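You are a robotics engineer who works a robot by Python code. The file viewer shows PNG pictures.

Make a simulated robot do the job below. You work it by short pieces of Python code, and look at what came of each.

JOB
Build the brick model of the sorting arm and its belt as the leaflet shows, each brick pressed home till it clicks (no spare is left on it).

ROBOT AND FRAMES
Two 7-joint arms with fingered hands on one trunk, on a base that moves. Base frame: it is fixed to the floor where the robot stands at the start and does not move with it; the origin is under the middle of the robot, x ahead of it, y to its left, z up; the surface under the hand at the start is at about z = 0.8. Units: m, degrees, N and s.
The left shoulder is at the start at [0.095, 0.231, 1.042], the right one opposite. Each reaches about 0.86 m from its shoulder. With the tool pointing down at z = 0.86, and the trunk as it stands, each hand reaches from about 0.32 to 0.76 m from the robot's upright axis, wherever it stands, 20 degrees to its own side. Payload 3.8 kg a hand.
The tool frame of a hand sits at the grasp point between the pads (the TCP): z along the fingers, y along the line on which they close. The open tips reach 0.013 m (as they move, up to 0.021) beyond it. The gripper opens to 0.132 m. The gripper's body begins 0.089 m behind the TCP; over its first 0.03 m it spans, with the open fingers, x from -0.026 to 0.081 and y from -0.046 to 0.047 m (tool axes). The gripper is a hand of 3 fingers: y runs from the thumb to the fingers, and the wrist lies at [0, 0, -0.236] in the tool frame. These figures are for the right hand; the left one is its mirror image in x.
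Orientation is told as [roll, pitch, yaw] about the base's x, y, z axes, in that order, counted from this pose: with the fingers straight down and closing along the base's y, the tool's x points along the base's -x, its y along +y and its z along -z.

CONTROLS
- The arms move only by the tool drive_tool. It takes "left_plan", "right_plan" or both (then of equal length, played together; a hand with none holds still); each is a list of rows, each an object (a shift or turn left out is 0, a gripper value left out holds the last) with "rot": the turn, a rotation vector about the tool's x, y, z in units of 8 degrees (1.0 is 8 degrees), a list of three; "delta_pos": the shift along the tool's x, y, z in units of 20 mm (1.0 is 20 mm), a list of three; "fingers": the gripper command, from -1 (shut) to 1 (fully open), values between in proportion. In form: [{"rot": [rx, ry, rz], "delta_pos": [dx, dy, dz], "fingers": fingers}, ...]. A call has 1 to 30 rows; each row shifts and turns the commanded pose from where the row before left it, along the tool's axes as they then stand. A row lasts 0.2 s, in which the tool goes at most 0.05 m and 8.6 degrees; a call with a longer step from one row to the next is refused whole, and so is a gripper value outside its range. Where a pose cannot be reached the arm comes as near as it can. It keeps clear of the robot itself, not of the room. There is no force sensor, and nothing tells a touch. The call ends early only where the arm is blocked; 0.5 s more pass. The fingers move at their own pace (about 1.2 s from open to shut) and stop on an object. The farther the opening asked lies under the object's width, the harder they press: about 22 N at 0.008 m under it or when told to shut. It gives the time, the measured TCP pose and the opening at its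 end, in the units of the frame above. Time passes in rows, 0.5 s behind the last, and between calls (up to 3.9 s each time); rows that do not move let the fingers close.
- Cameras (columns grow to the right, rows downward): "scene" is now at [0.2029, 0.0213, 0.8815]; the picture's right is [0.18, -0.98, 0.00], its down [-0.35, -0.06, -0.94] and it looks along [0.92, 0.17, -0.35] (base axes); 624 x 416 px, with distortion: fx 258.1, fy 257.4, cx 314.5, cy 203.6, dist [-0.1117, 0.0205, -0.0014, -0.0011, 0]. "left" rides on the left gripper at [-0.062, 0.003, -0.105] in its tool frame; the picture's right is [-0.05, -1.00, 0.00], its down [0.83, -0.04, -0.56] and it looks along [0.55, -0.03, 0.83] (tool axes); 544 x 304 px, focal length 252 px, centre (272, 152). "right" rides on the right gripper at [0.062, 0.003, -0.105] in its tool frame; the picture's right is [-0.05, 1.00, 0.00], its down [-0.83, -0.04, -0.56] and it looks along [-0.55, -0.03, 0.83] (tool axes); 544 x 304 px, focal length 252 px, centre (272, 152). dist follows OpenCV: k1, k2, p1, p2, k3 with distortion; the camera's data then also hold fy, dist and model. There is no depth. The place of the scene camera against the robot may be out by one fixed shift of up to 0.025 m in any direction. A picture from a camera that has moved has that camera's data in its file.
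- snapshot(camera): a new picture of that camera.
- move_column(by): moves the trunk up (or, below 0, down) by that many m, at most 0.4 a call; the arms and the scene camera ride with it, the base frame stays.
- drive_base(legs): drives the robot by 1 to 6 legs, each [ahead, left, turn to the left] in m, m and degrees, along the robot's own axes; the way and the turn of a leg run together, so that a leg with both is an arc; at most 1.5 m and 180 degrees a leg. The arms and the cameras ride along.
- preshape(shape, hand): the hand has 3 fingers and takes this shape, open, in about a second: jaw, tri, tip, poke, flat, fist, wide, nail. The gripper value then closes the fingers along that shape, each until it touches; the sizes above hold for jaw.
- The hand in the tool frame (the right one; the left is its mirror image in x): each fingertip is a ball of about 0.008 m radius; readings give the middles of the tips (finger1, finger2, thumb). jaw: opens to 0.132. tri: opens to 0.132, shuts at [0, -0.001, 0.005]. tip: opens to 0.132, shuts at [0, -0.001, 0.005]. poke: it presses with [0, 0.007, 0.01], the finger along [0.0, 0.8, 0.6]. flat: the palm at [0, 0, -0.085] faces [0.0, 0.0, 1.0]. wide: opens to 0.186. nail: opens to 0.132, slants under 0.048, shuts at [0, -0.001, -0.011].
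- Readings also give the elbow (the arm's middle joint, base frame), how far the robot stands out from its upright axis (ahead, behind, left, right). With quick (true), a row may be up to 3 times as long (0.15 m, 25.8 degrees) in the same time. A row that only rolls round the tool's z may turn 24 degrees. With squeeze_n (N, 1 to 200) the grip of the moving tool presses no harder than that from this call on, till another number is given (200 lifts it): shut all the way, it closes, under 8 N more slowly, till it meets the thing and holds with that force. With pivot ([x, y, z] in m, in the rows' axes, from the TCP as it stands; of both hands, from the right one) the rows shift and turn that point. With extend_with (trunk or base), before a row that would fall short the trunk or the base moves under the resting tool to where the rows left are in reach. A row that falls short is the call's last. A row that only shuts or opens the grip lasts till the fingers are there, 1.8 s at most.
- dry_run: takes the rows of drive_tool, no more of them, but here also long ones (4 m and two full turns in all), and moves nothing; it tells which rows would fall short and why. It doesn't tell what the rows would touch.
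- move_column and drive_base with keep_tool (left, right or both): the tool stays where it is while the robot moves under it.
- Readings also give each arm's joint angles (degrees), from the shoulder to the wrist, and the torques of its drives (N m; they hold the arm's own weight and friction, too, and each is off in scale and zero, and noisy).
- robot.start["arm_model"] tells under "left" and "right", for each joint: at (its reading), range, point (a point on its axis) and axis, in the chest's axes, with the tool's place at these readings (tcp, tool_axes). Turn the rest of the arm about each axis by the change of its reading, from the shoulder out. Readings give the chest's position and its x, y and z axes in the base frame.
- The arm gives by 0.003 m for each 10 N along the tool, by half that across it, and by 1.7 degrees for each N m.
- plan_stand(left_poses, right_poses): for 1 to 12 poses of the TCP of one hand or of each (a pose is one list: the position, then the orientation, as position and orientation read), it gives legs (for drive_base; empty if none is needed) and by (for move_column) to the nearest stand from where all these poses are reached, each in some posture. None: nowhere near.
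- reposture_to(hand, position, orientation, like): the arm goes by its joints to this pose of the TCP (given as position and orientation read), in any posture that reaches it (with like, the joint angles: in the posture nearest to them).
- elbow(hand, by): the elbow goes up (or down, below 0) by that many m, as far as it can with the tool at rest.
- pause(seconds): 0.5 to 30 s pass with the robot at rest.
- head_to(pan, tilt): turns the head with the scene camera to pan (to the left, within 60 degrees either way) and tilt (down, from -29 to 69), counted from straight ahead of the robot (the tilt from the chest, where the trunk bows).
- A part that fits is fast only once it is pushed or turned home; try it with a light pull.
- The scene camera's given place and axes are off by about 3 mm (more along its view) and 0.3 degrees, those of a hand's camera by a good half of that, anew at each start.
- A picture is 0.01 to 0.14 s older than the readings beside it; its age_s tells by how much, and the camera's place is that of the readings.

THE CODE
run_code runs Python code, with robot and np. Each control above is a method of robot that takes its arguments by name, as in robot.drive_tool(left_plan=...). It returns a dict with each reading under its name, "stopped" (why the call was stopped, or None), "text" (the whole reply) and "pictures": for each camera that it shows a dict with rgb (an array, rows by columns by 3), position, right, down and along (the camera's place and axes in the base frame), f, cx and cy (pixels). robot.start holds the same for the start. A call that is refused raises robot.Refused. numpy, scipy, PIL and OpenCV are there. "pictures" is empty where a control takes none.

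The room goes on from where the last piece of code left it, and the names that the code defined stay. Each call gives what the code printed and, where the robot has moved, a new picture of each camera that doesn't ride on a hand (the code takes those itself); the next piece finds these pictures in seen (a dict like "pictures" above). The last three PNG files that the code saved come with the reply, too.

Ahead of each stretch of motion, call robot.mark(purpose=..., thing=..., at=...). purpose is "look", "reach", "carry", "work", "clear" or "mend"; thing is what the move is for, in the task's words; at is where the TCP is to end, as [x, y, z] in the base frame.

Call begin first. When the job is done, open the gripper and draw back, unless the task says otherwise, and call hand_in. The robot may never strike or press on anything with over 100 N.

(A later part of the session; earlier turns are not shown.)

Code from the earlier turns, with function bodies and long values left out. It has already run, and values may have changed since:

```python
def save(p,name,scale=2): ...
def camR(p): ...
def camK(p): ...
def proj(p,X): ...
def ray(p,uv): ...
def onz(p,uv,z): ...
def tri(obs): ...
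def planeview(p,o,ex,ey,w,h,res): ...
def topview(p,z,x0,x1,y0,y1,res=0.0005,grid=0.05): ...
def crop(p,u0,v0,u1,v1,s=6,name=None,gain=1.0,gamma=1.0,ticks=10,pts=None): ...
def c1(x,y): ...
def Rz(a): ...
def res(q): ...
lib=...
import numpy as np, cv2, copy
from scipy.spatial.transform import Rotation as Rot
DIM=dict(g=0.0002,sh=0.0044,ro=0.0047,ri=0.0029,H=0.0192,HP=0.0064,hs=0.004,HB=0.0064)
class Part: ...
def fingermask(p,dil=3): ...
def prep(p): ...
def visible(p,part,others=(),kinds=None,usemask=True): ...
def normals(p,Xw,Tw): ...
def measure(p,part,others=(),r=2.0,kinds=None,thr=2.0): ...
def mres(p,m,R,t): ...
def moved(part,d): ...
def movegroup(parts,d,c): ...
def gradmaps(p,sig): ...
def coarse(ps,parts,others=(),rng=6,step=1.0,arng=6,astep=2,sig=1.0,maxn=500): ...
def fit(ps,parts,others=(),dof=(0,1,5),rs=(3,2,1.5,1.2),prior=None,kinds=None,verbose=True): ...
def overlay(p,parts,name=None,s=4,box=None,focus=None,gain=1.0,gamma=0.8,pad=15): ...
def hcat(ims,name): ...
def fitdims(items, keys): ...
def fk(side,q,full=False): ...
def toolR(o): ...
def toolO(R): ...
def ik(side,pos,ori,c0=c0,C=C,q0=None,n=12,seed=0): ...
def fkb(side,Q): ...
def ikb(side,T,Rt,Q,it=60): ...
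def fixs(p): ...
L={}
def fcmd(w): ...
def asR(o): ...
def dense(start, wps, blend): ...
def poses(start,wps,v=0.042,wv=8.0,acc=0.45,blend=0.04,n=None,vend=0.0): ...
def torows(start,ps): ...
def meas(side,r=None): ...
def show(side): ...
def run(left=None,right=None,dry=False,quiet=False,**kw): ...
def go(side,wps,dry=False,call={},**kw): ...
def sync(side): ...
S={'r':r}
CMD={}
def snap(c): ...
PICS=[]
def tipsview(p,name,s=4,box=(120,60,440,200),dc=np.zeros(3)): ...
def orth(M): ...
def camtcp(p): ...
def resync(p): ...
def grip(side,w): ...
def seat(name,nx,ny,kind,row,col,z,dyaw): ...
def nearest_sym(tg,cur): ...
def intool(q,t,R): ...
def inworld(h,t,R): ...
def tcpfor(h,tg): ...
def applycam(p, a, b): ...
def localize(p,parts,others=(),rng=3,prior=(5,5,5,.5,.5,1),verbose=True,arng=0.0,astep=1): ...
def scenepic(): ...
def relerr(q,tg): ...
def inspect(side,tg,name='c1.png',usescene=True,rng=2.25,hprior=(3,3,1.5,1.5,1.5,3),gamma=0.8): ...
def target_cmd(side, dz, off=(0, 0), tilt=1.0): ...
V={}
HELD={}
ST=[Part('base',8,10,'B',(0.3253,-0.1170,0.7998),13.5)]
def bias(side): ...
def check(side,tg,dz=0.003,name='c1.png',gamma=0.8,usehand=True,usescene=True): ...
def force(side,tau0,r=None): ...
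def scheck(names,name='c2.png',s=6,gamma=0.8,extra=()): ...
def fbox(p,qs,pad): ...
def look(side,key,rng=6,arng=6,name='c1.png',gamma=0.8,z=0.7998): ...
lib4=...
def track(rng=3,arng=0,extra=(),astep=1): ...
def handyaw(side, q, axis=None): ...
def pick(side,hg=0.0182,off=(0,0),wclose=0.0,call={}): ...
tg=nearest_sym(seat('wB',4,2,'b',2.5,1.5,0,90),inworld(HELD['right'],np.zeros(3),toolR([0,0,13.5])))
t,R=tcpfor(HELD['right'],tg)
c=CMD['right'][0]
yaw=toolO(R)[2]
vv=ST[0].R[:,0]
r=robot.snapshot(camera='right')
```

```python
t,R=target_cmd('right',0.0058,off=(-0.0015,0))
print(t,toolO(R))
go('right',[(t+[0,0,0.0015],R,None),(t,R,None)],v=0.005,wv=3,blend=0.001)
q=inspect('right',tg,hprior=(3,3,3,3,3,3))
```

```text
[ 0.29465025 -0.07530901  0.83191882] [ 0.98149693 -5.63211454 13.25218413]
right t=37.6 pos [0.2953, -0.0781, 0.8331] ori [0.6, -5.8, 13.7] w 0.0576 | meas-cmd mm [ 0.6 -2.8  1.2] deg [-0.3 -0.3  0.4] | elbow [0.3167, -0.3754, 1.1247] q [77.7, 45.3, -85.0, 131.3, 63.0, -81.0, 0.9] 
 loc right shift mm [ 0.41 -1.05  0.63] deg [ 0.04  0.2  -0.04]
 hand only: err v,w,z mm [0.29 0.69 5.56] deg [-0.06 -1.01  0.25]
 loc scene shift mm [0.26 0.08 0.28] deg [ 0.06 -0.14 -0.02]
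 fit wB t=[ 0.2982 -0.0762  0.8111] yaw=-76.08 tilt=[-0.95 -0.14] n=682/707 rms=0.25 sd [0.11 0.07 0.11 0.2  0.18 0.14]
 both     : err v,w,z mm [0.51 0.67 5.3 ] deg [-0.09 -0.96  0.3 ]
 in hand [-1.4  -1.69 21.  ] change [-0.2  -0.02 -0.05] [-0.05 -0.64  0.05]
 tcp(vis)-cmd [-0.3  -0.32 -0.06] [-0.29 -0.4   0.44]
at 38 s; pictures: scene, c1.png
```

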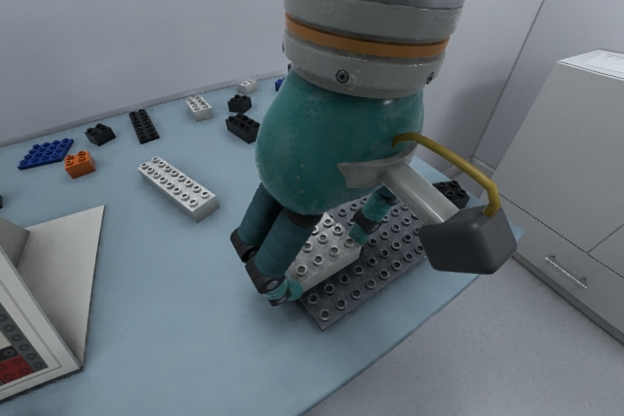

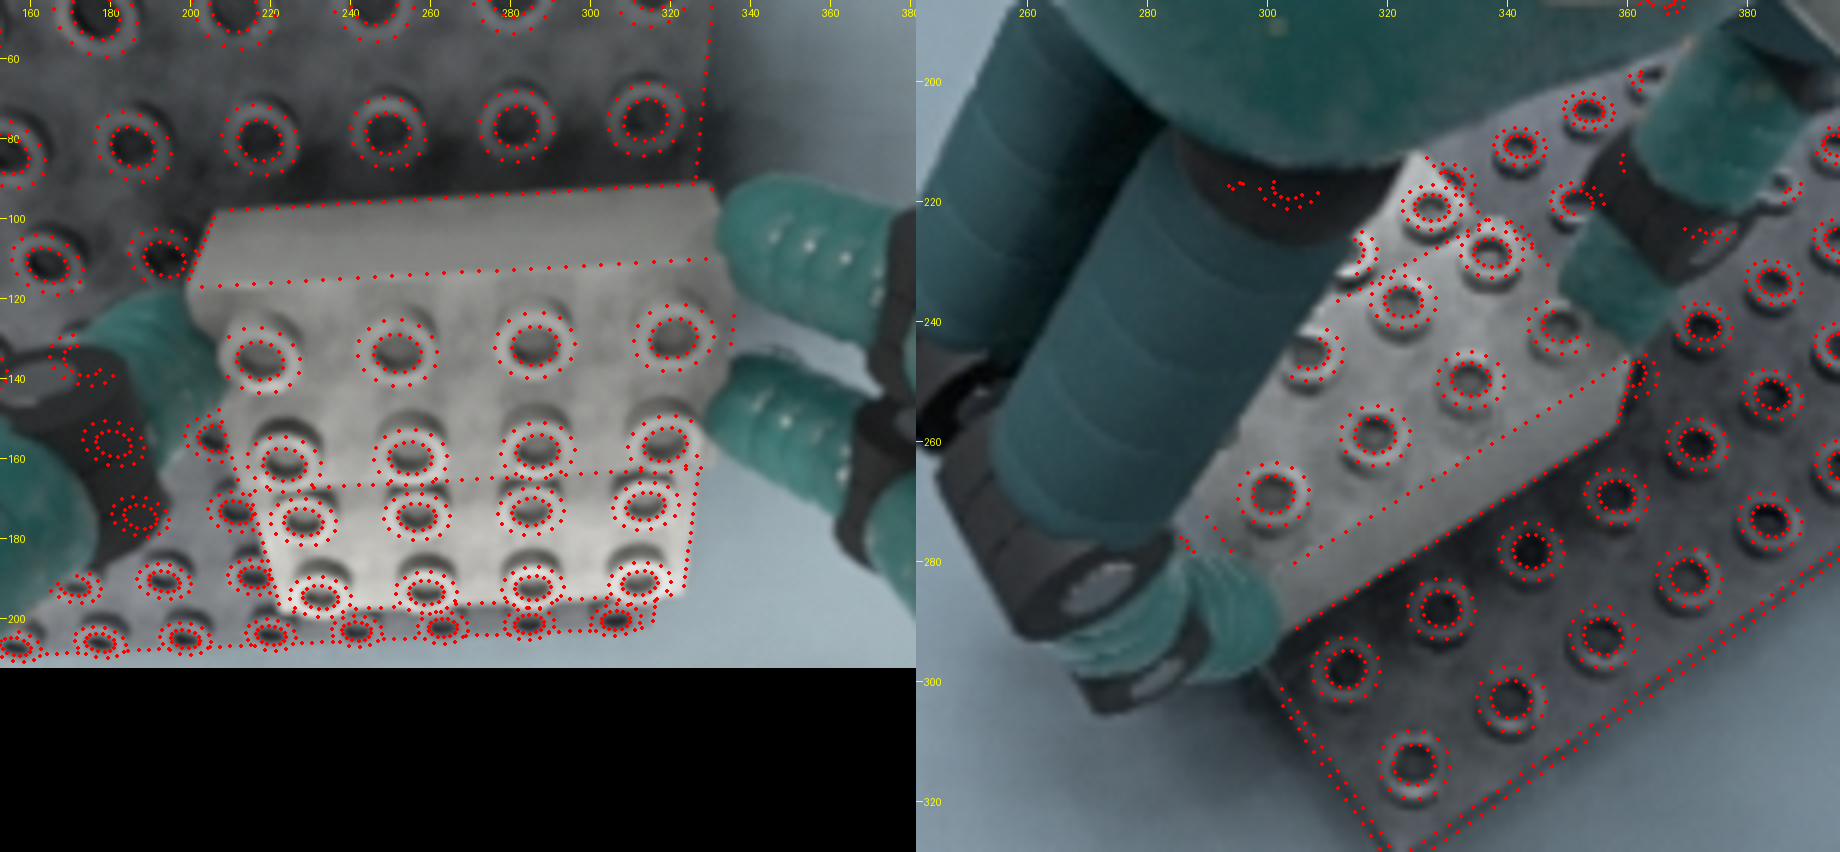

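```python
def setdown(side,dz=0.001,wopen=None,tilt=1.0,presson=(0,0),rise=None,off=(0,0),pressR=None):
    t,R=target_cmd(side,dz,tilt=tilt,off=off); c=CMD[side]; q=V['q']; tg=V['tg']; e=relerr(q,tg)[0]
    t1=t.copy(); t1[2]=max(t[2]+0.0035-dz+0.001,c[0][2]-0.0015)
    ps_=poses(c,[(t1,R,None),(t,R,None)],v=0.003,blend=0.0005)
    ps_+=[ps_[-1]]+[(t,R,wopen)]
    Rv=toolR([0,0,toolO(R)[2]]) if pressR is None else pressR
    top=tg.t+ST[0].R@np.array([presson[0],presson[1],0])+[0,0,tg.h+0.003+0.0042+0.013+0.003]-(V['t']-c[0])*np.array([1,1,0])
    ps_+=poses(ps_[-1],[(top,Rv,None)],v=0.02); ps_+=[(top,Rv,0.0)]
    return ps_
def press(side,depth=0.014,v=0.007):
    c=CMD[side]; tg=V['tg']; z=tg.t[2]+tg.h-0.0192+depth
    return poses(c,[([c[0][0],c[0][1],z],None,None)],v=v)
ps_=setdown('right',0.0015,0.074)
run(right=ps_); tau0=np.array(S['r']['right_joint torques'])
q=check('right',V['tg'])
```

```text
right t=44.1 pos [0.2984, -0.0796, 0.8479] ori [-0.2, -0.1, 13.3] w 0.0 | meas-cmd mm [ 0.3 -2.9 -0.3] deg [-0.2 -0.1  0.4] | elbow [0.3206, -0.3699, 1.1408] q [80.8, 45.2, -83.3, 127.2, 73.5, -81.3, -3.3] 
 CHECK wB z0 3.5 err mm [-0.12  0.08  3.3 ] deg [0.65 1.11 0.02] | tcp above seat [ 0.3 -0.1 41.9] tcp(vis)-cmd [ 0.  -0.3 -0.5]
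at 44 s; pictures: scene, c1.png
```

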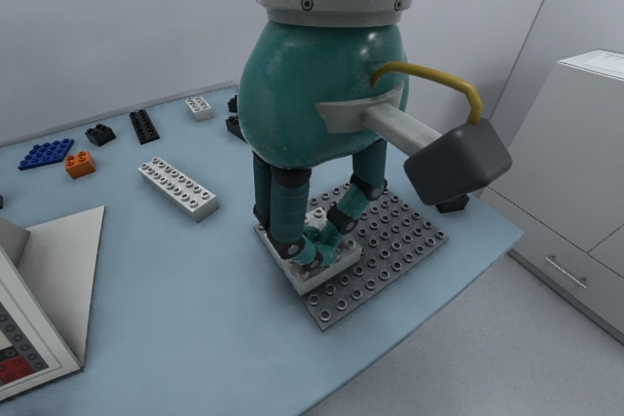

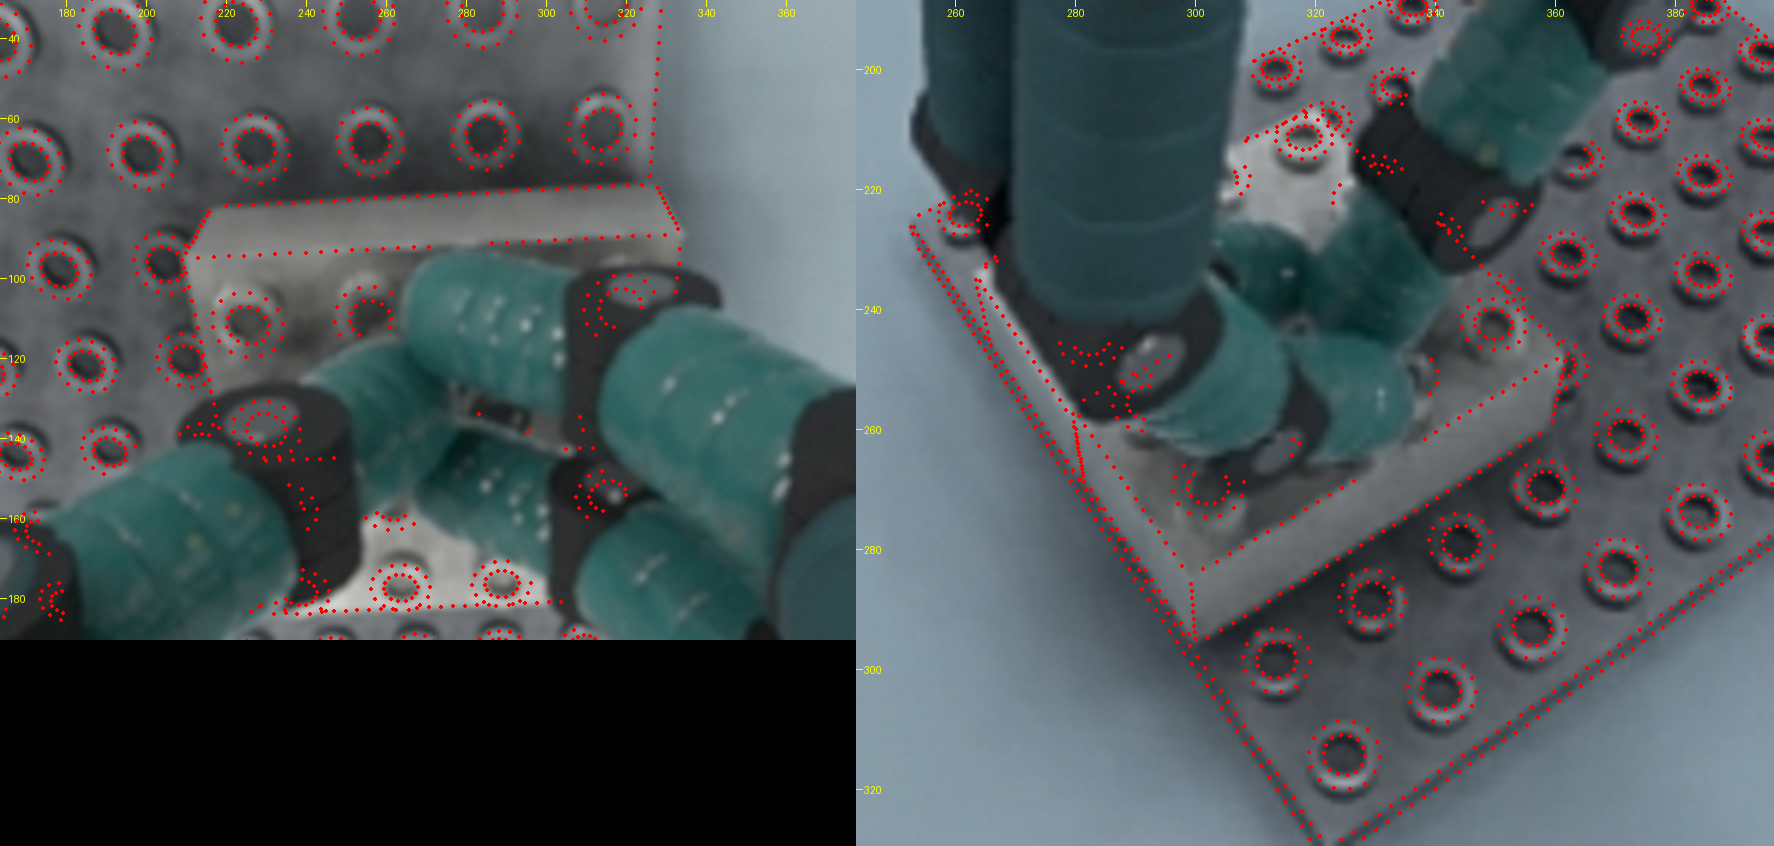

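```python
ps_=press('right',0.0135)
robot.mark(purpose="work", thing="press white 2x4 brick home", at=[float(x) for x in ps_[-1][0]+[0,0,0.018]])
run(right=ps_); print(force('right',tau0),S['r']['right_fingertips'])
q=check('right',V['tg'])
```

```text
right t=46.0 pos [0.2988, -0.0754, 0.8369] ori [0.3, -0.5, 13.7] w 0.0 | meas-cmd mm [ 0.7  1.3 17.6] deg [ 0.4 -0.4  0.8] | elbow [0.3197, -0.3693, 1.1313] q [79.4, 44.5, -84.1, 126.2, 71.2, -80.3, -3.8] 
[-0.7 -1.2 43.7] [[0.0117, -0.0017, -0.0006], [-0.0123, -0.0021, 0.0013], [0.0001, -0.0006, 0.0013]]
 CHECK wB z0 0.5 err mm [-0.07  0.16  0.24] deg [0.78 0.64 0.09] | tcp above seat [ 1.3  2.7 30.1] tcp(vis)-cmd [ 0.3  2.6 16.6]
at 46 s; pictures: scene, c1.png
```

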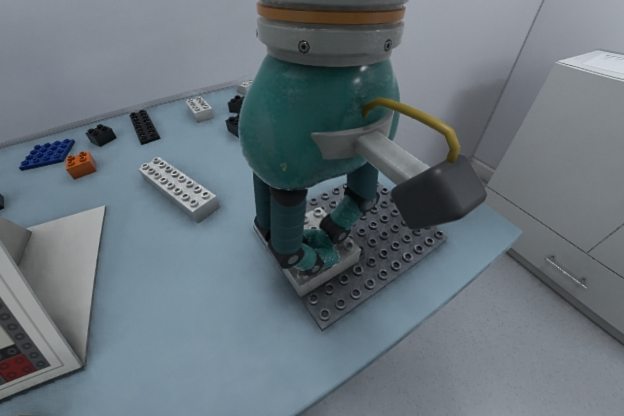

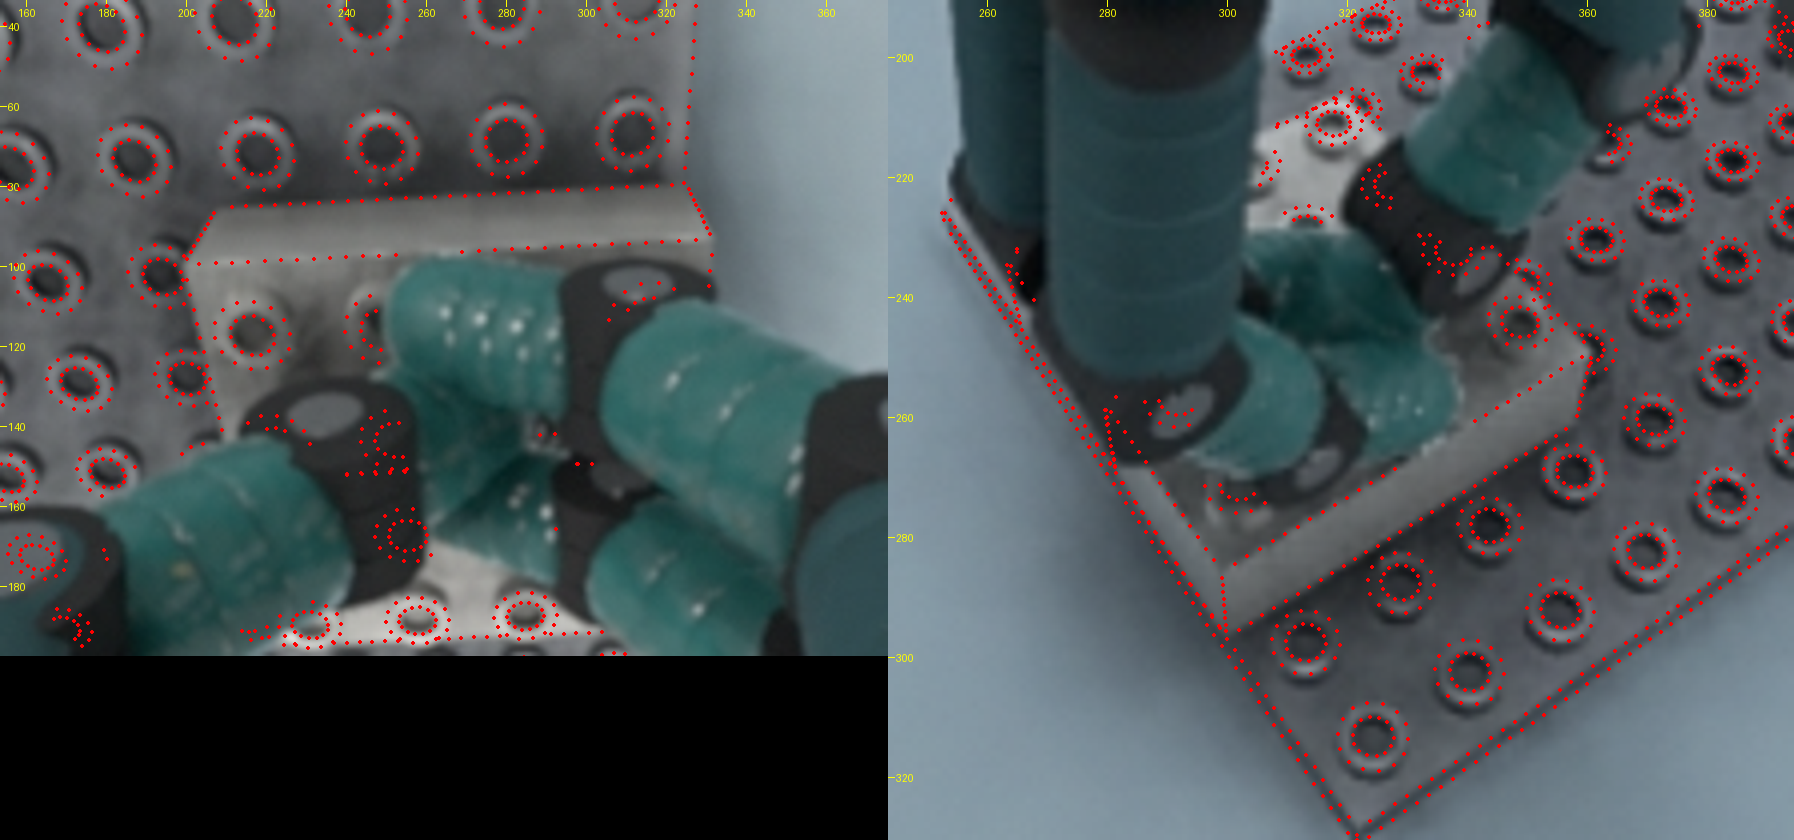

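```python
ST.append(V['tg']); c=CMD['right']
L['k1'].t[:2]=[0.3293,-0.2501]; L['k1'].R=Rz(-9)
robot.mark(purpose="reach", thing="black 2x2 brick (step 3)", at=[0.3293,-0.2501,0.818])
go('right',[([c[0][0],c[0][1],0.872],13.3,0.0),([0.3293,-0.24,0.872],None,0.05),([0.3293,-0.2501,0.852],-9,0.05)],blend=0.025)
track(); b=scheck(['wA','wB'])
q=look('right','k1',gamma=0.5)
```

```text
right t=48.1 pos [0.3291, -0.2503, 0.8521] ori [-0.2, 0.1, -8.7] w 0.0493 | meas-cmd mm [-0.2 -0.2  0.1] deg [-0.2  0.1  0.3] | elbow [0.2091, -0.5065, 1.1851] q [72.3, 77.1, -80.4, 130.1, 77.0, -72.3, -10.3] 
 plate now base t=[ 0.3245 -0.1209  0.7998] yaw=13.73 tilt=[0. 0.] moved [-0.2 -1.   0. ] 0.12
 loc scene shift mm [ 0.05 -0.07 -0.11] deg [-0.03  0.    0.  ]
 SEAT wA dz 0.18 mm | with tilt dz 0.16 [-0.23  0.46]
 SEAT wB dz -0.16 mm | with tilt dz -0.28 [0.   0.23]
 fit k1 t=[ 0.3299 -0.2503  0.7976] yaw=-8.39 tilt=[0. 0.] n=221/237 rms=0.24 sd [0.13 0.05 0.3  0.24]
 tcp(cam)-cmd [-0.7 -0.5 -0.4] part in tool [-1.3  0.7 54. ]
at 48 s; pictures: scene, c2.png, c1.png
```

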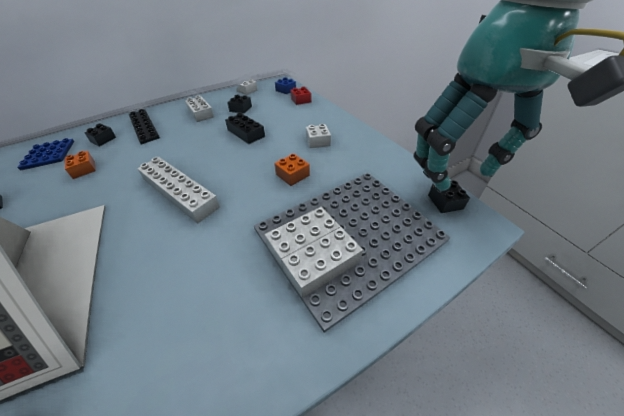

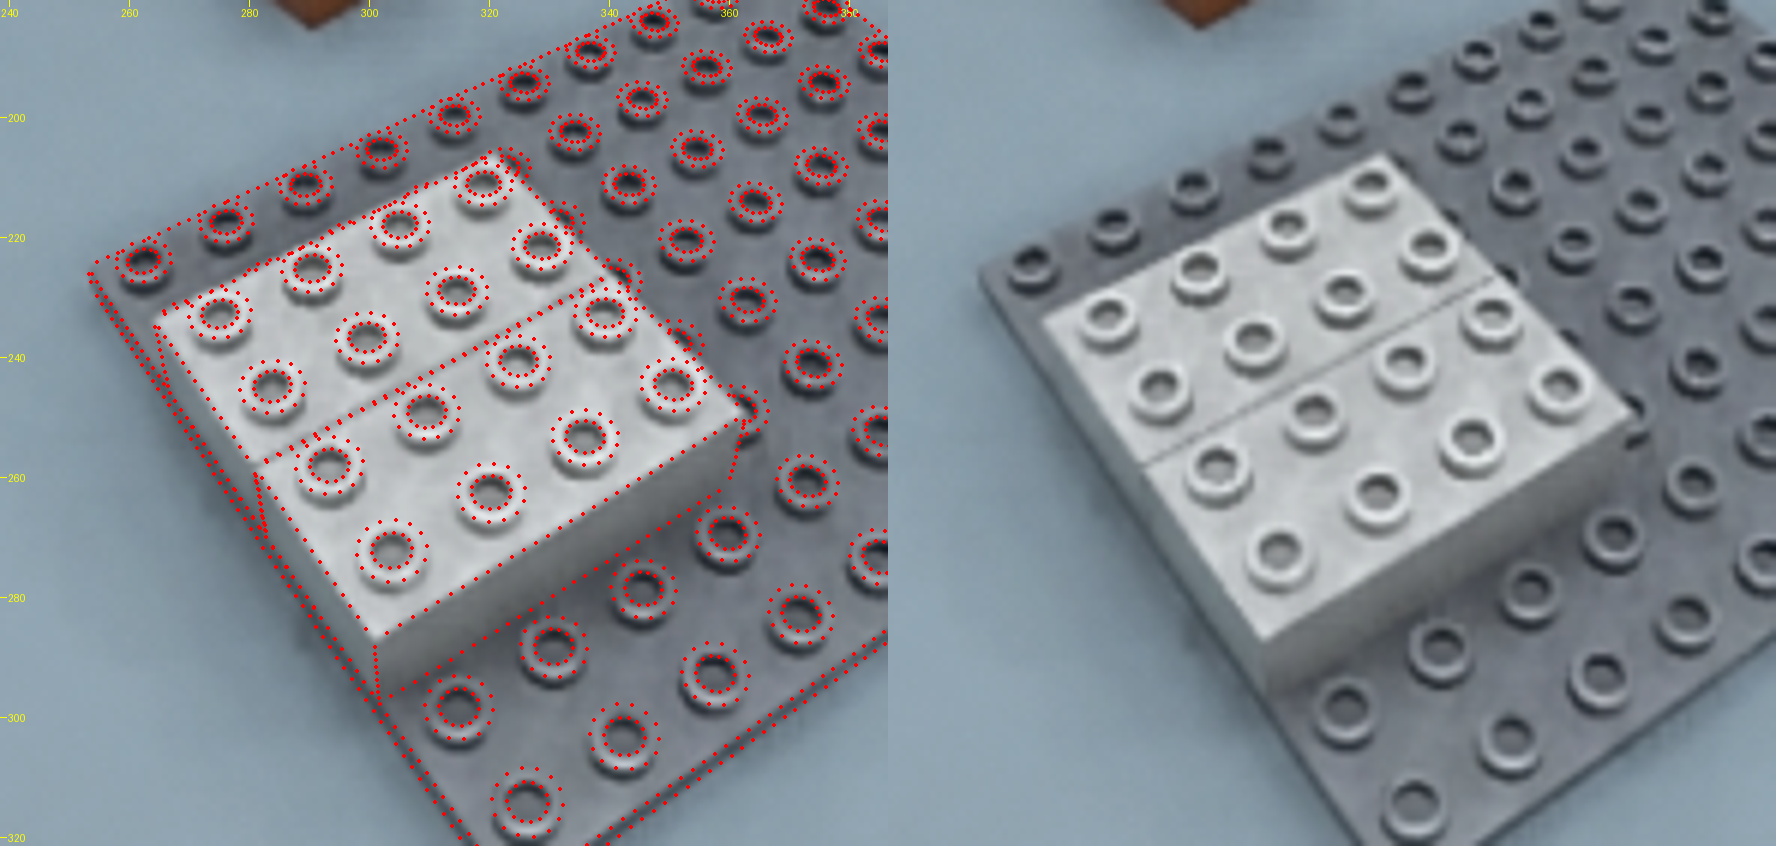

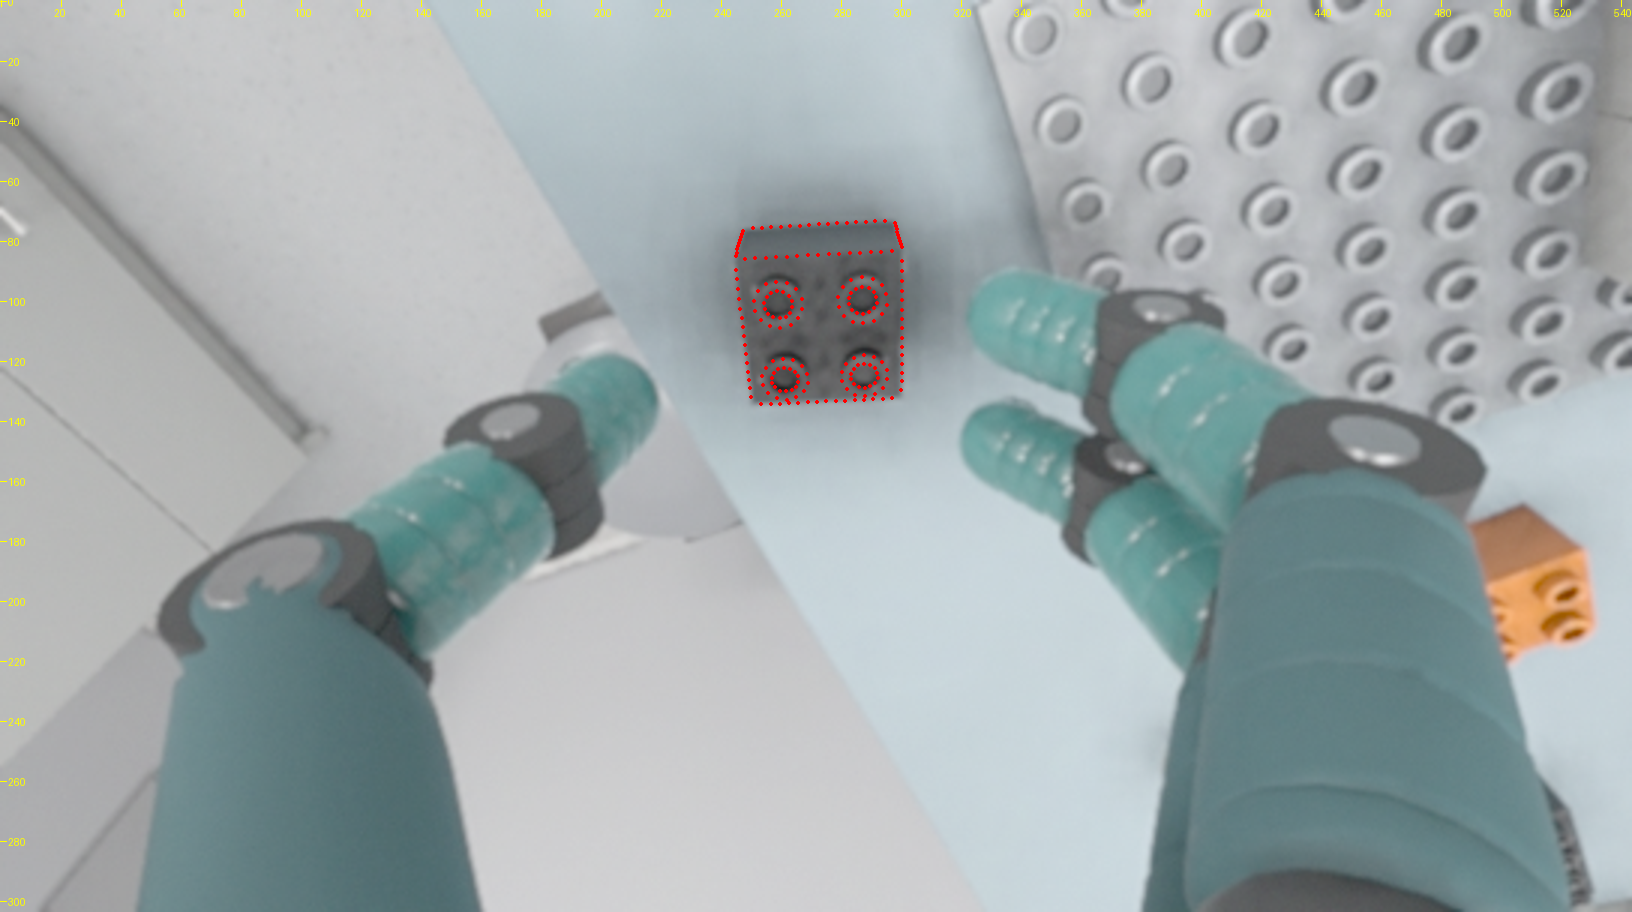

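```python
phk=V['ph']; phw=[p for p in PICS if p['cam']=='right'][0]
for ex in [0.75,1.0,1.4,2.2]:
    for p,q0 in [(phk,V['lq']),(phw,Part('wA',4,2,'b',(0.3003,0.0291,0.7996),26.34))]:
        pp={k:v for k,v in p.items() if not k.startswith('_')}; pp['_m']=fingermask(pp); pp['_I']=((pp['rgb'].astype(np.float32)/255)**ex*255*(1 if ex<1.1 else ex)).astype(np.float32)
        print(ex,end=''); fit([pp],[q0],dof=(0,1,2,5),rs=(1.5,1.2,1.2))
```

```text
0.75 fit k1 t=[ 0.3301 -0.2503  0.7972] yaw=-8.39 tilt=[0. 0.] n=220/237 rms=0.23 sd [0.14 0.05 0.31 0.23]
0.75 fit wA t=[0.3003 0.0291 0.7996] yaw=26.34 tilt=[0. 0.] n=405/428 rms=0.20 sd [0.05 0.07 0.19 0.1 ]
1.0 fit k1 t=[ 0.33   -0.2503  0.7975] yaw=-8.39 tilt=[0. 0.] n=219/237 rms=0.22 sd [0.14 0.05 0.31 0.23]
1.0 fit wA t=[0.3003 0.0291 0.7995] yaw=26.34 tilt=[0. 0.] n=405/428 rms=0.21 sd [0.05 0.07 0.19 0.1 ]
1.4 fit k1 t=[ 0.3298 -0.2503  0.798 ] yaw=-8.37 tilt=[0. 0.] n=218/237 rms=0.22 sd [0.14 0.05 0.3  0.23]
1.4 fit wA t=[0.3003 0.029  0.7994] yaw=26.36 tilt=[0. 0.] n=405/428 rms=0.21 sd [0.05 0.07 0.19 0.1 ]
2.2 fit k1 t=[ 0.3296 -0.2502  0.7987] yaw=-8.31 tilt=[0. 0.] n=202/237 rms=0.19 sd [0.14 0.06 0.31 0.25]
2.2 fit wA t=[0.3004 0.029  0.7992] yaw=26.36 tilt=[0. 0.] n=406/428 rms=0.24 sd [0.05 0.07 0.19 0.1 ]
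at 48 s; pictures: none, as the robot has not moved
```

```python
lib=lib.replace("    g=gaussian_filter(pr,(0,0.45/st,0)","    mm=pr.mean(1,keepdims=True)+1e-3; pr=mm*(np.maximum(pr,0)/mm)**2.1/2.1\n    g=gaussian_filter(pr,(0,0.45/st,0)")
_D=dict(DIM); _src=lib[lib.index('def measure'):lib.index('def mres')]; exec(_src)
ZT=0.7998
def look(side,key,rng=6,arng=6,name='c1.png',gamma=0.8):
    ph=snap(side); t,R=camtcp(ph); c=CMD[side]; d=t-c[0]
    ph=dict(ph); ph['position']=ph['position']-d*np.array([0.5,0.5,0.7]); q=L[key].copy(); q.t[2]=ZT
    q=coarse([ph],[q],rng=rng,arng=arng); q=fit([ph],q,dof=(0,1,5))[0]; qz=fit([ph],[q],dof=(0,1,2,5),verbose=False)[0]
    print(' tcp(cam)-cmd',np.round(d*1e3,1),'free z %.4f'%qz.t[2],'part in tool',np.round(c[1].T@(q.t-c[0])*1e3,1))
    overlay(ph,[q],name,3,box=[60,0,484,304],gamma=gamma); V.update(ph=ph,lq=q,lt=c[0],lR=R); return q
q=look('right','k1',gamma=0.5)
g=pick('right',hg=0.0180,wclose=0.020)
def carry(side,tg,yaw0,vias,dz=0.0095,off=(0,0),up=0.035,thing=''):
    tg=nearest_sym(tg,inworld(HELD[side],np.zeros(3),toolR([0,0,yaw0])))
    t,R=tcpfor(HELD[side],tg); yaw=toolO(R)[2]; R=toolR([0,0,yaw]); t=tg.t-R@HELD[side].t; o=ST[0].R@np.array([off[0],off[1],0])
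    robot.mark(purpose="carry", thing=thing, at=[float(x) for x in t]); print(' to',np.round(t,4),round(yaw,1))
    return tg,poses(CMD[side],list(vias)+[(t+o+[0,0,up],yaw,None),(t+o+[0,0,dz],yaw,None)],blend=0.025)
c=CMD['right'][0]
tg,ps_=carry('right',seat('k1',2,2,'b',0.5,7.5,0,0),13.7,[(c+[0,0,0.04],None,None)],dz=0.008,thing='black 2x2 brick (step 3)')
run(right=ps_)
q=inspect('right',tg,hprior=(3,3,1.5,3,3,3),gamma=0.5)
```

```text
fit k1 t=[ 0.3295 -0.2499  0.7998] yaw=-8.36 tilt=[0. 0.] n=218/237 rms=0.29 sd [0.06 0.06 0.29]
 tcp(cam)-cmd [-0.7 -0.5 -0.4] free z 0.7984 part in tool [-0.2  0.2 52.2]
right t=50.2 pos [0.33, -0.2503, 0.8196] ori [-0.2, 0.2, -8.6] w 0.028 | meas-cmd mm [ 0.5 -0.4  1.8] deg [-0.2  0.2  0.2] | elbow [0.2185, -0.5029, 1.1656] q [68.9, 74.1, -82.2, 127.3, 72.3, -70.1, -9.9] 
 tips [[0.0119, 0.0208, 0.0047], [-0.0122, 0.0212, 0.005], [0.0, -0.0214, 0.0034]]
 fit k1 t=[ 0.3321 -0.2508  0.8008] yaw=-7.94 tilt=[0.12 0.58] n=191/205 rms=0.30 sd [0.18 0.14 0.26 0.36 0.25 0.29]
 held [-0.29 -0.66 17.84] [-0.02  0.39]
 to [ 0.2888 -0.1784  0.8236] 13.1
right t=51.9 pos [0.2891, -0.1811, 0.8326] ori [-0.2, 0.1, 13.2] w 0.028 | meas-cmd mm [ 0.3 -2.7  1. ] deg [-0.2  0.1  0.1] | elbow [0.2606, -0.4653, 1.1502] q [73.4, 64.7, -84.2, 135.4, 69.3, -76.0, -14.1] 
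 loc right shift mm [ 1.03 -1.5   0.54] deg [0.06 0.07 0.11]
 hand only: err v,w,z mm [-0.34 -1.15  7.04] deg [-0.29  0.36  0.1 ]
 loc scene shift mm [ 0.21 -0.13 -0.11] deg [-0.06 -0.04 -0.01]
 fit k1 t=[ 0.2888 -0.1802  0.8133] yaw=13.73 tilt=[0.33 0.43] n=252/299 rms=0.34 sd [0.19 0.16 0.23 0.43 0.32 0.29]
 both     : err v,w,z mm [-0.66 -1.11  7.49] deg [-0.34  0.43  0.01]
 in hand [-0.03 -0.63 17.57] change [ 0.25  0.03 -0.27] [-0.2   0.34 -0.01]
 tcp(vis)-cmd [-0.12 -1.16 -0.79] [-0.17  0.03 -0.  ]
at 52 s; pictures: scene, c1.png
```

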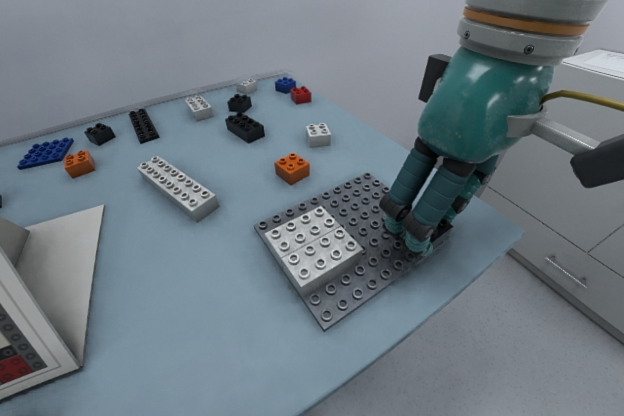

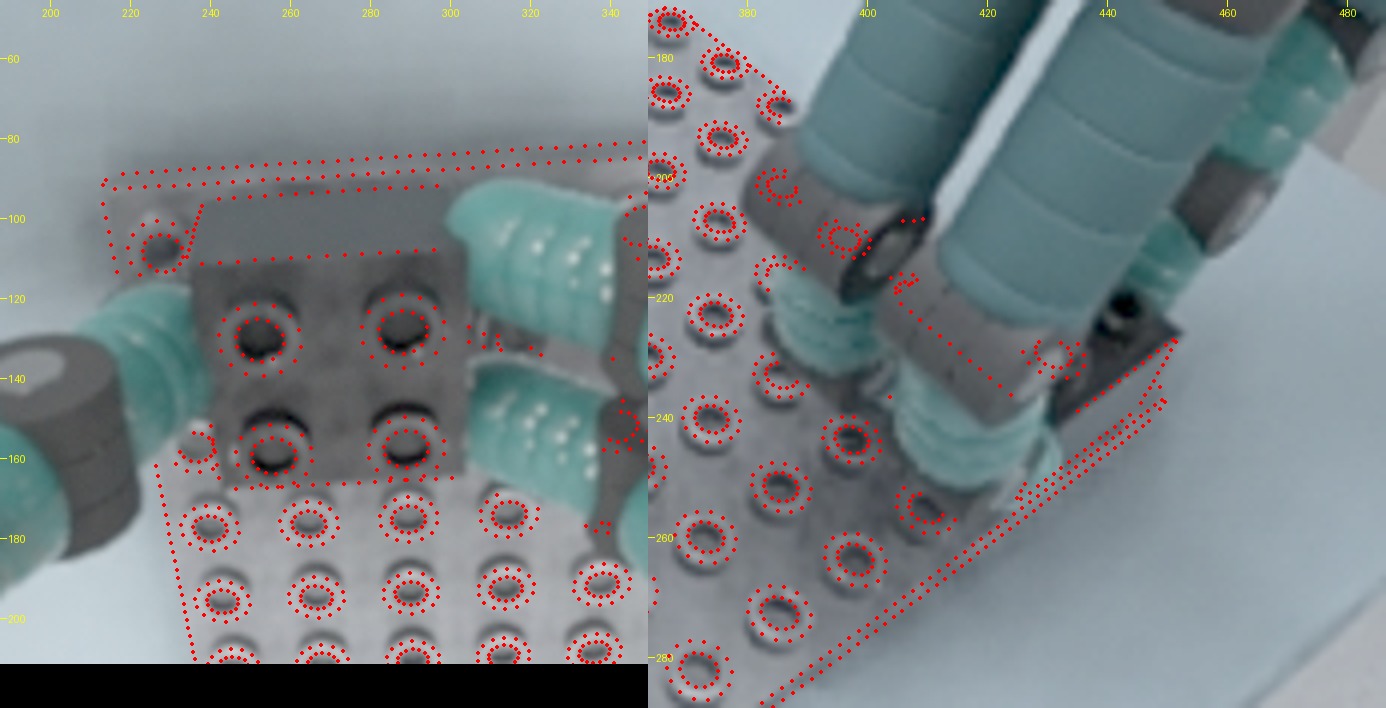

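```python
t,R=target_cmd('right',0.005,tilt=0.5)
go('right',[(t,R,None)],v=0.004)
q=inspect('right',tg,hprior=(3,3,1.0,2,2,3),gamma=0.5); tau0=np.array(S['r']['right_joint torques'])
```

```text
right t=52.7 pos [0.2882, -0.1779, 0.8281] ori [0.0, 0.1, 13.3] w 0.028 | meas-cmd mm [-0.9 -0.7 -1.1] deg [-0.2  0.3  0.2] | elbow [0.26, -0.464, 1.1486] q [73.2, 64.0, -84.4, 135.1, 68.7, -75.9, -13.8] 
 loc right shift mm [ 0.6  -0.97  1.29] deg [0.13 0.18 0.04]
 hand only: err v,w,z mm [0.2  1.4  4.42] deg [-0.14  0.38  0.34]
 loc scene shift mm [ 0.22 -0.13 -0.16] deg [-0.05 -0.05 -0.02]
 fit k1 t=[ 0.2885 -0.1775  0.8109] yaw=13.98 tilt=[0.82 0.2 ] n=254/296 rms=0.36 sd [0.17 0.18 0.2  0.46 0.31 0.28]
 both     : err v,w,z mm [-0.36  1.52  5.06] deg [0.   0.85 0.25]
 in hand [ 0.51 -0.51 16.94] change [ 0.54  0.12 -0.63] [-0.26  0.52 -0.23]
 tcp(vis)-cmd [-0.24  0.27 -1.36] [-0.29  0.12  0.02]
at 53 s; pictures: scene, c1.png
```

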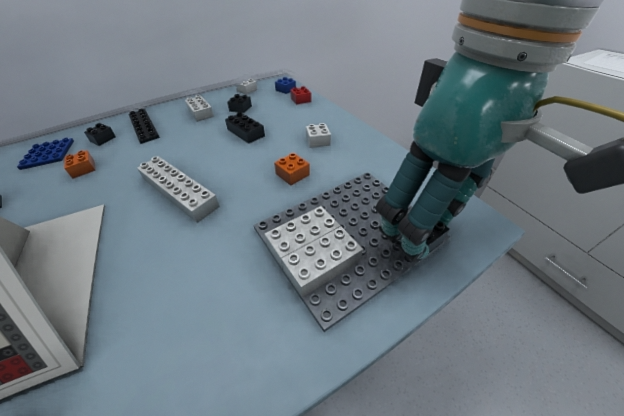

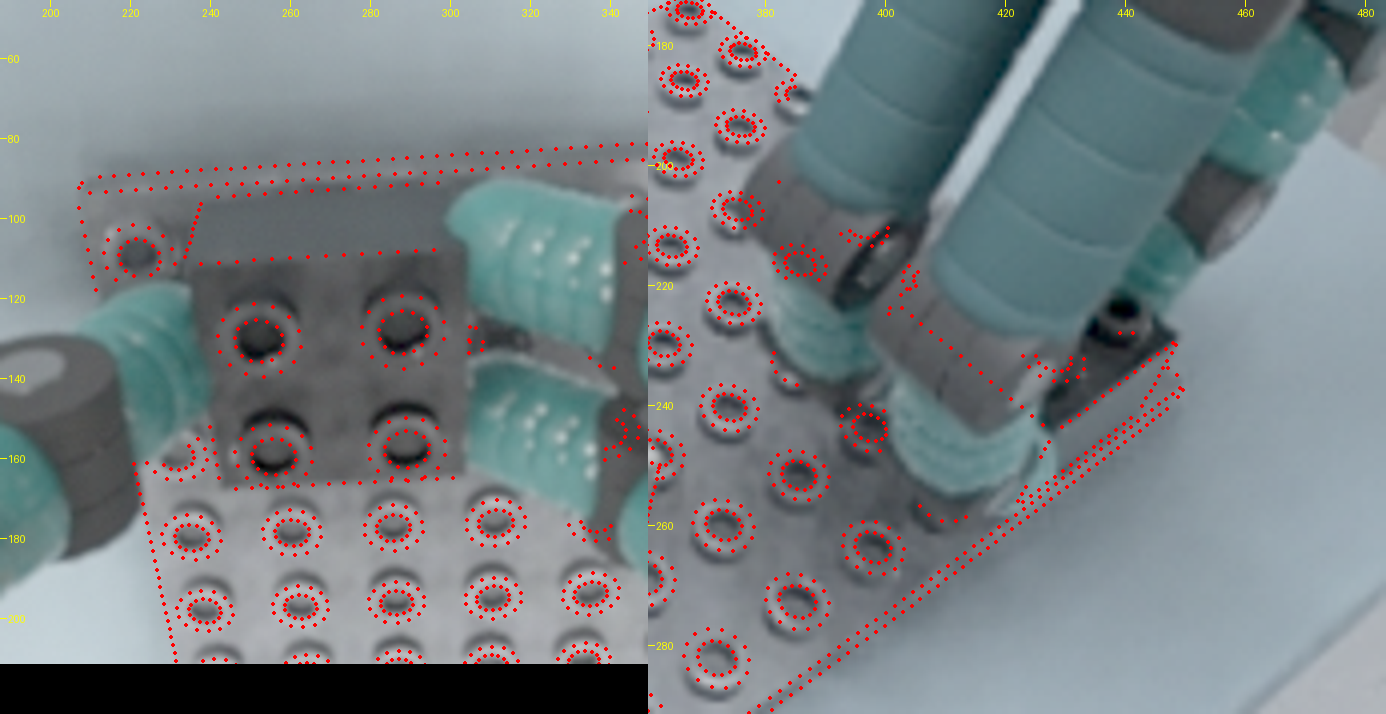

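```python
BIAS={'right':np.array([-0.0002,0.0,-0.0004]),'left':np.zeros(3)}
def target_cmd(side,dz,off=(0,0),tilt=1.0,k=0.5):
    q,tg=V['q'],V['tg']; B=ST[0].R; rv=B.T@Rot.from_matrix(tg.R@q.R.T).as_rotvec(); rv[:2]*=tilt; Rg=Rot.from_rotvec(B@rv).as_matrix()
    t2=Rg@(V['t']-q.t)+tg.t+B@np.array([off[0],off[1],dz])
    return t2-BIAS[side]-k*(V['t']-CMD[side][0]-BIAS[side]),Rg@CMD[side][1]
HELD['right'].t[2]=0.0178
q=inspect('right',tg,usescene=False,hprior=(3,3,0.5,1,1,3),gamma=0.5)
t1,R=target_cmd('right',0.0047,tilt=0.5); t,R=target_cmd('right',-0.006,tilt=0.5)
robot.mark(purpose="work", thing="press black 2x2 brick home", at=[float(x) for x in t+[0,0,0.006]])
c=CMD['right']; ps_=[(t1,R,c[2])]+poses((t1,R,c[2]),[(t,R,None)],v=0.0035)
run(right=ps_); print(force('right',tau0))
q=inspect('right',tg,usescene=False,hprior=(3,3,3,3,3,3),gamma=0.5)
```

```text
loc right shift mm [ 0.6  -0.97  1.29] deg [0.13 0.18 0.04]
 hand only: err v,w,z mm [0.24 1.43 4.27] deg [-0.05  0.58  0.39]
 loc scene shift mm [ 0.23 -0.12 -0.15] deg [-0.05 -0.05 -0.01]
 in hand [-0.09 -0.59 17.73] change [-0.6  -0.08 -0.07] [ 0.04 -0.27 -0.14]
 tcp(vis)-cmd [-0.24  0.27 -1.36] [-0.29  0.12  0.02]
right t=54.3 pos [0.29, -0.1793, 0.8265] ori [0.2, -0.6, 13.3] w 0.0288 | meas-cmd mm [ 0.9 -0.8  8.1] deg [ 0.  -0.1  0.5] | elbow [0.2564, -0.4668, 1.1451] q [72.4, 64.4, -84.5, 135.4, 67.2, -75.3, -13.8] 
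[-4.1 -2.8 20. ]
 loc right shift mm [1.05 0.23 1.18] deg [0.1  0.19 0.11]
 hand only: err v,w,z mm [-0.41 -0.27  2.8 ] deg [-0.14 -0.6  -0.05]
 loc scene shift mm [ 0.28 -0.04 -0.13] deg [ 0.02 -0.06  0.01]
 in hand [-0.1  -0.96 16.42] change [-0.01 -0.36 -1.31] [ 0.25 -0.38  0.49]
 tcp(vis)-cmd [-0.77  0.06  6.61] [-0.04 -0.34  0.46]
at 54 s; pictures: scene, c1.png
```

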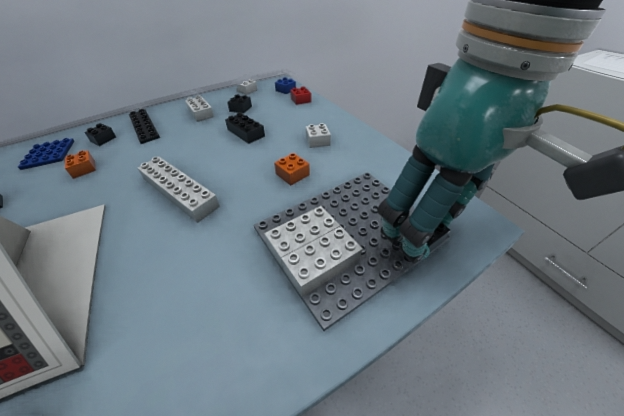

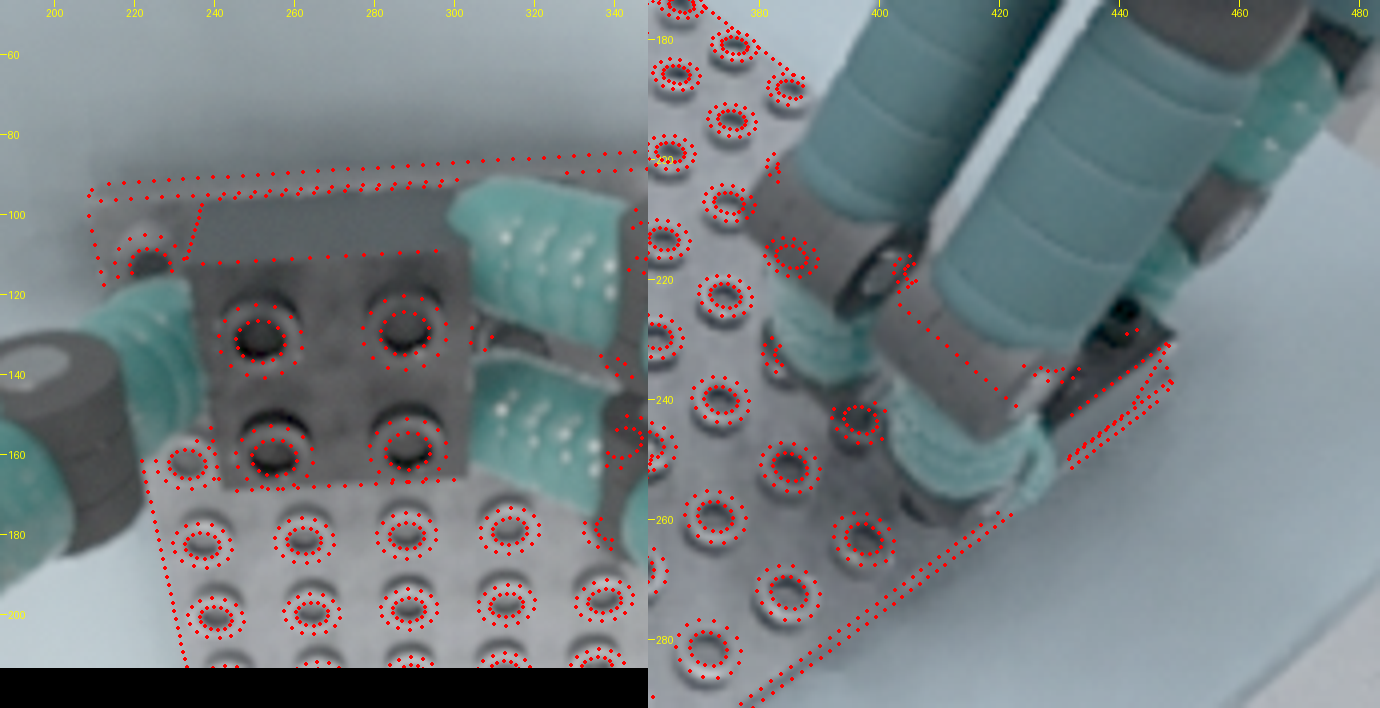

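```python
c=CMD['right']; R=c[1]; tg=V['tg']; Rv=toolR([0,0,toolO(R)[2]])
up=c[0]+[0,0,0.0075]
top=tg.t+[0,0,0.0192+0.003+0.0042+0.013+0.003]-BIAS['right']+Rv@np.array([0,-0.001,0])
ps_=[(c[0]+[0,0,0.004],R,c[2]),(up,R,c[2]),(up,R,0.042)]
ps_+=poses(ps_[-1],[(top,Rv,None)],v=0.02); ps_+=[(top,Rv,0.0)]
ps_+=poses(ps_[-1],[([top[0],top[1],tg.t[2]+0.015],None,None)],v=0.007)
run(right=ps_); print(force('right',tau0),S['r']['right_fingertips'])
q=check('right',tg,gamma=0.5)
```

```text
right t=60.8 pos [0.2918, -0.1779, 0.8415] ori [0.3, -0.6, 13.2] w 0.0003 | meas-cmd mm [ 2.2  2.  20.7] deg [ 0.4 -0.5  0.4] | elbow [0.2574, -0.4688, 1.1517] q [74.0, 65.3, -82.6, 136.5, 70.1, -76.6, -13.7] STOPPED stopped in row 15 (right hand): the arm was blocked; the commanded pose is now the measured one
clock: 60.8
left_position: [0.437, 0.2708, 1.2465]
left_orientation: [-0.2, 0.0, -0.1]
left_width: 0.1319
left_shape: jaw
left_fingertips: [[-0.0118, 0.0741, 0.0048], [0.0114, 0.0745, 0.0047], [0.0007, -0.0747, 0.0044]]
left_joint angles: [118.7, 73.1, -70.1, 85.8, -64.6, 115.0, -44.2]
left_joint torques: [13.18, 0.06, 6.42, -0.7, 0.01, 0.2, 0.01]
left_elbow: [0.2325, 0.4438, 1.3421]
right_position: [0.2918, -0.1779, 0.8415]
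right_orientation: [0.3, -0.6, 13.2]
right_width: 0.0003
right_shape: jaw
right_fingertips: [[0.0126, -0.0007, 0.0035], [-0.012, 0.0001, 0.0029], [-0.0006, -0.0009, 0.0011]]
right_joint angles: [74.0, 65.3, -82.6, 136.5, 70.1, -76.6, -13.7]
right_joint torques: [9.46, 4.35, 4.78, 0.81, -0.35, 0.08, 0.05]
right_elbow: [0.2574, -0.4688, 1.1517]
right joints allow a turn about the tool's z of: [200.0, -160.0]
trunk travel left (down, up): [-0.475, 0.007]
robot x, y, heading: [0.0, 0.0006, -0.1]
stands out: [0.523, 0.28, 0.51, 0.538]
chest position: [-0.0096, -0.0012, 1.1786]
chest axes: [[0.9869, 0.0, -0.1615], [0.0, 1.0, 0.0003], [0.1615, -0.0003, 0.9869]]
head pan, tilt: [-19.9, 44.9]
stopped in row 15 (right hand): the arm was blocked; the commanded pose is now the measured one
Traceback (most recent call last):
  File "code40", line 8, in <module>
    run(right=ps_); print(force('right',tau0),S['r']['right_fingertips'])
    ~~~^^^^^^^^^^^
RuntimeError: stopped
at 61 s; pictures: scene
```

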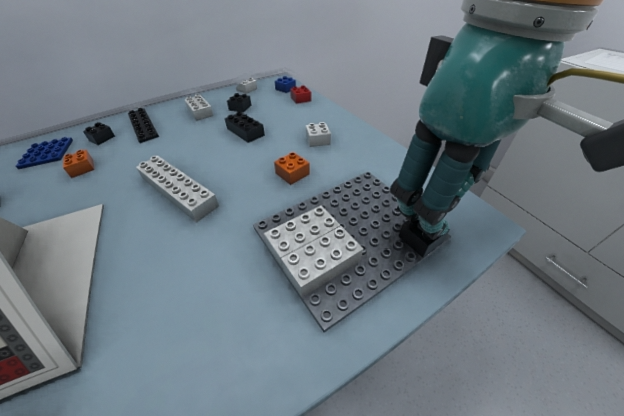

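```python
sync('right'); print(force('right',tau0))
q=check('right',tg,gamma=0.5)
ps=V['b']; crop(ps,370,190,480,280,10,'c2.png',1.0,0.5,20)
```

```text
[-2.3 -0.6  6.2]
 CHECK k1 z0 2.0 err mm [-0.34  0.22  2.71] deg [-0.93  1.85  0.25] | tcp above seat [ 2.7  1.3 34.4] tcp(vis)-cmd [-0.2  0.9 -1.3]
at 61 s; pictures: c1.png, c2.png
```

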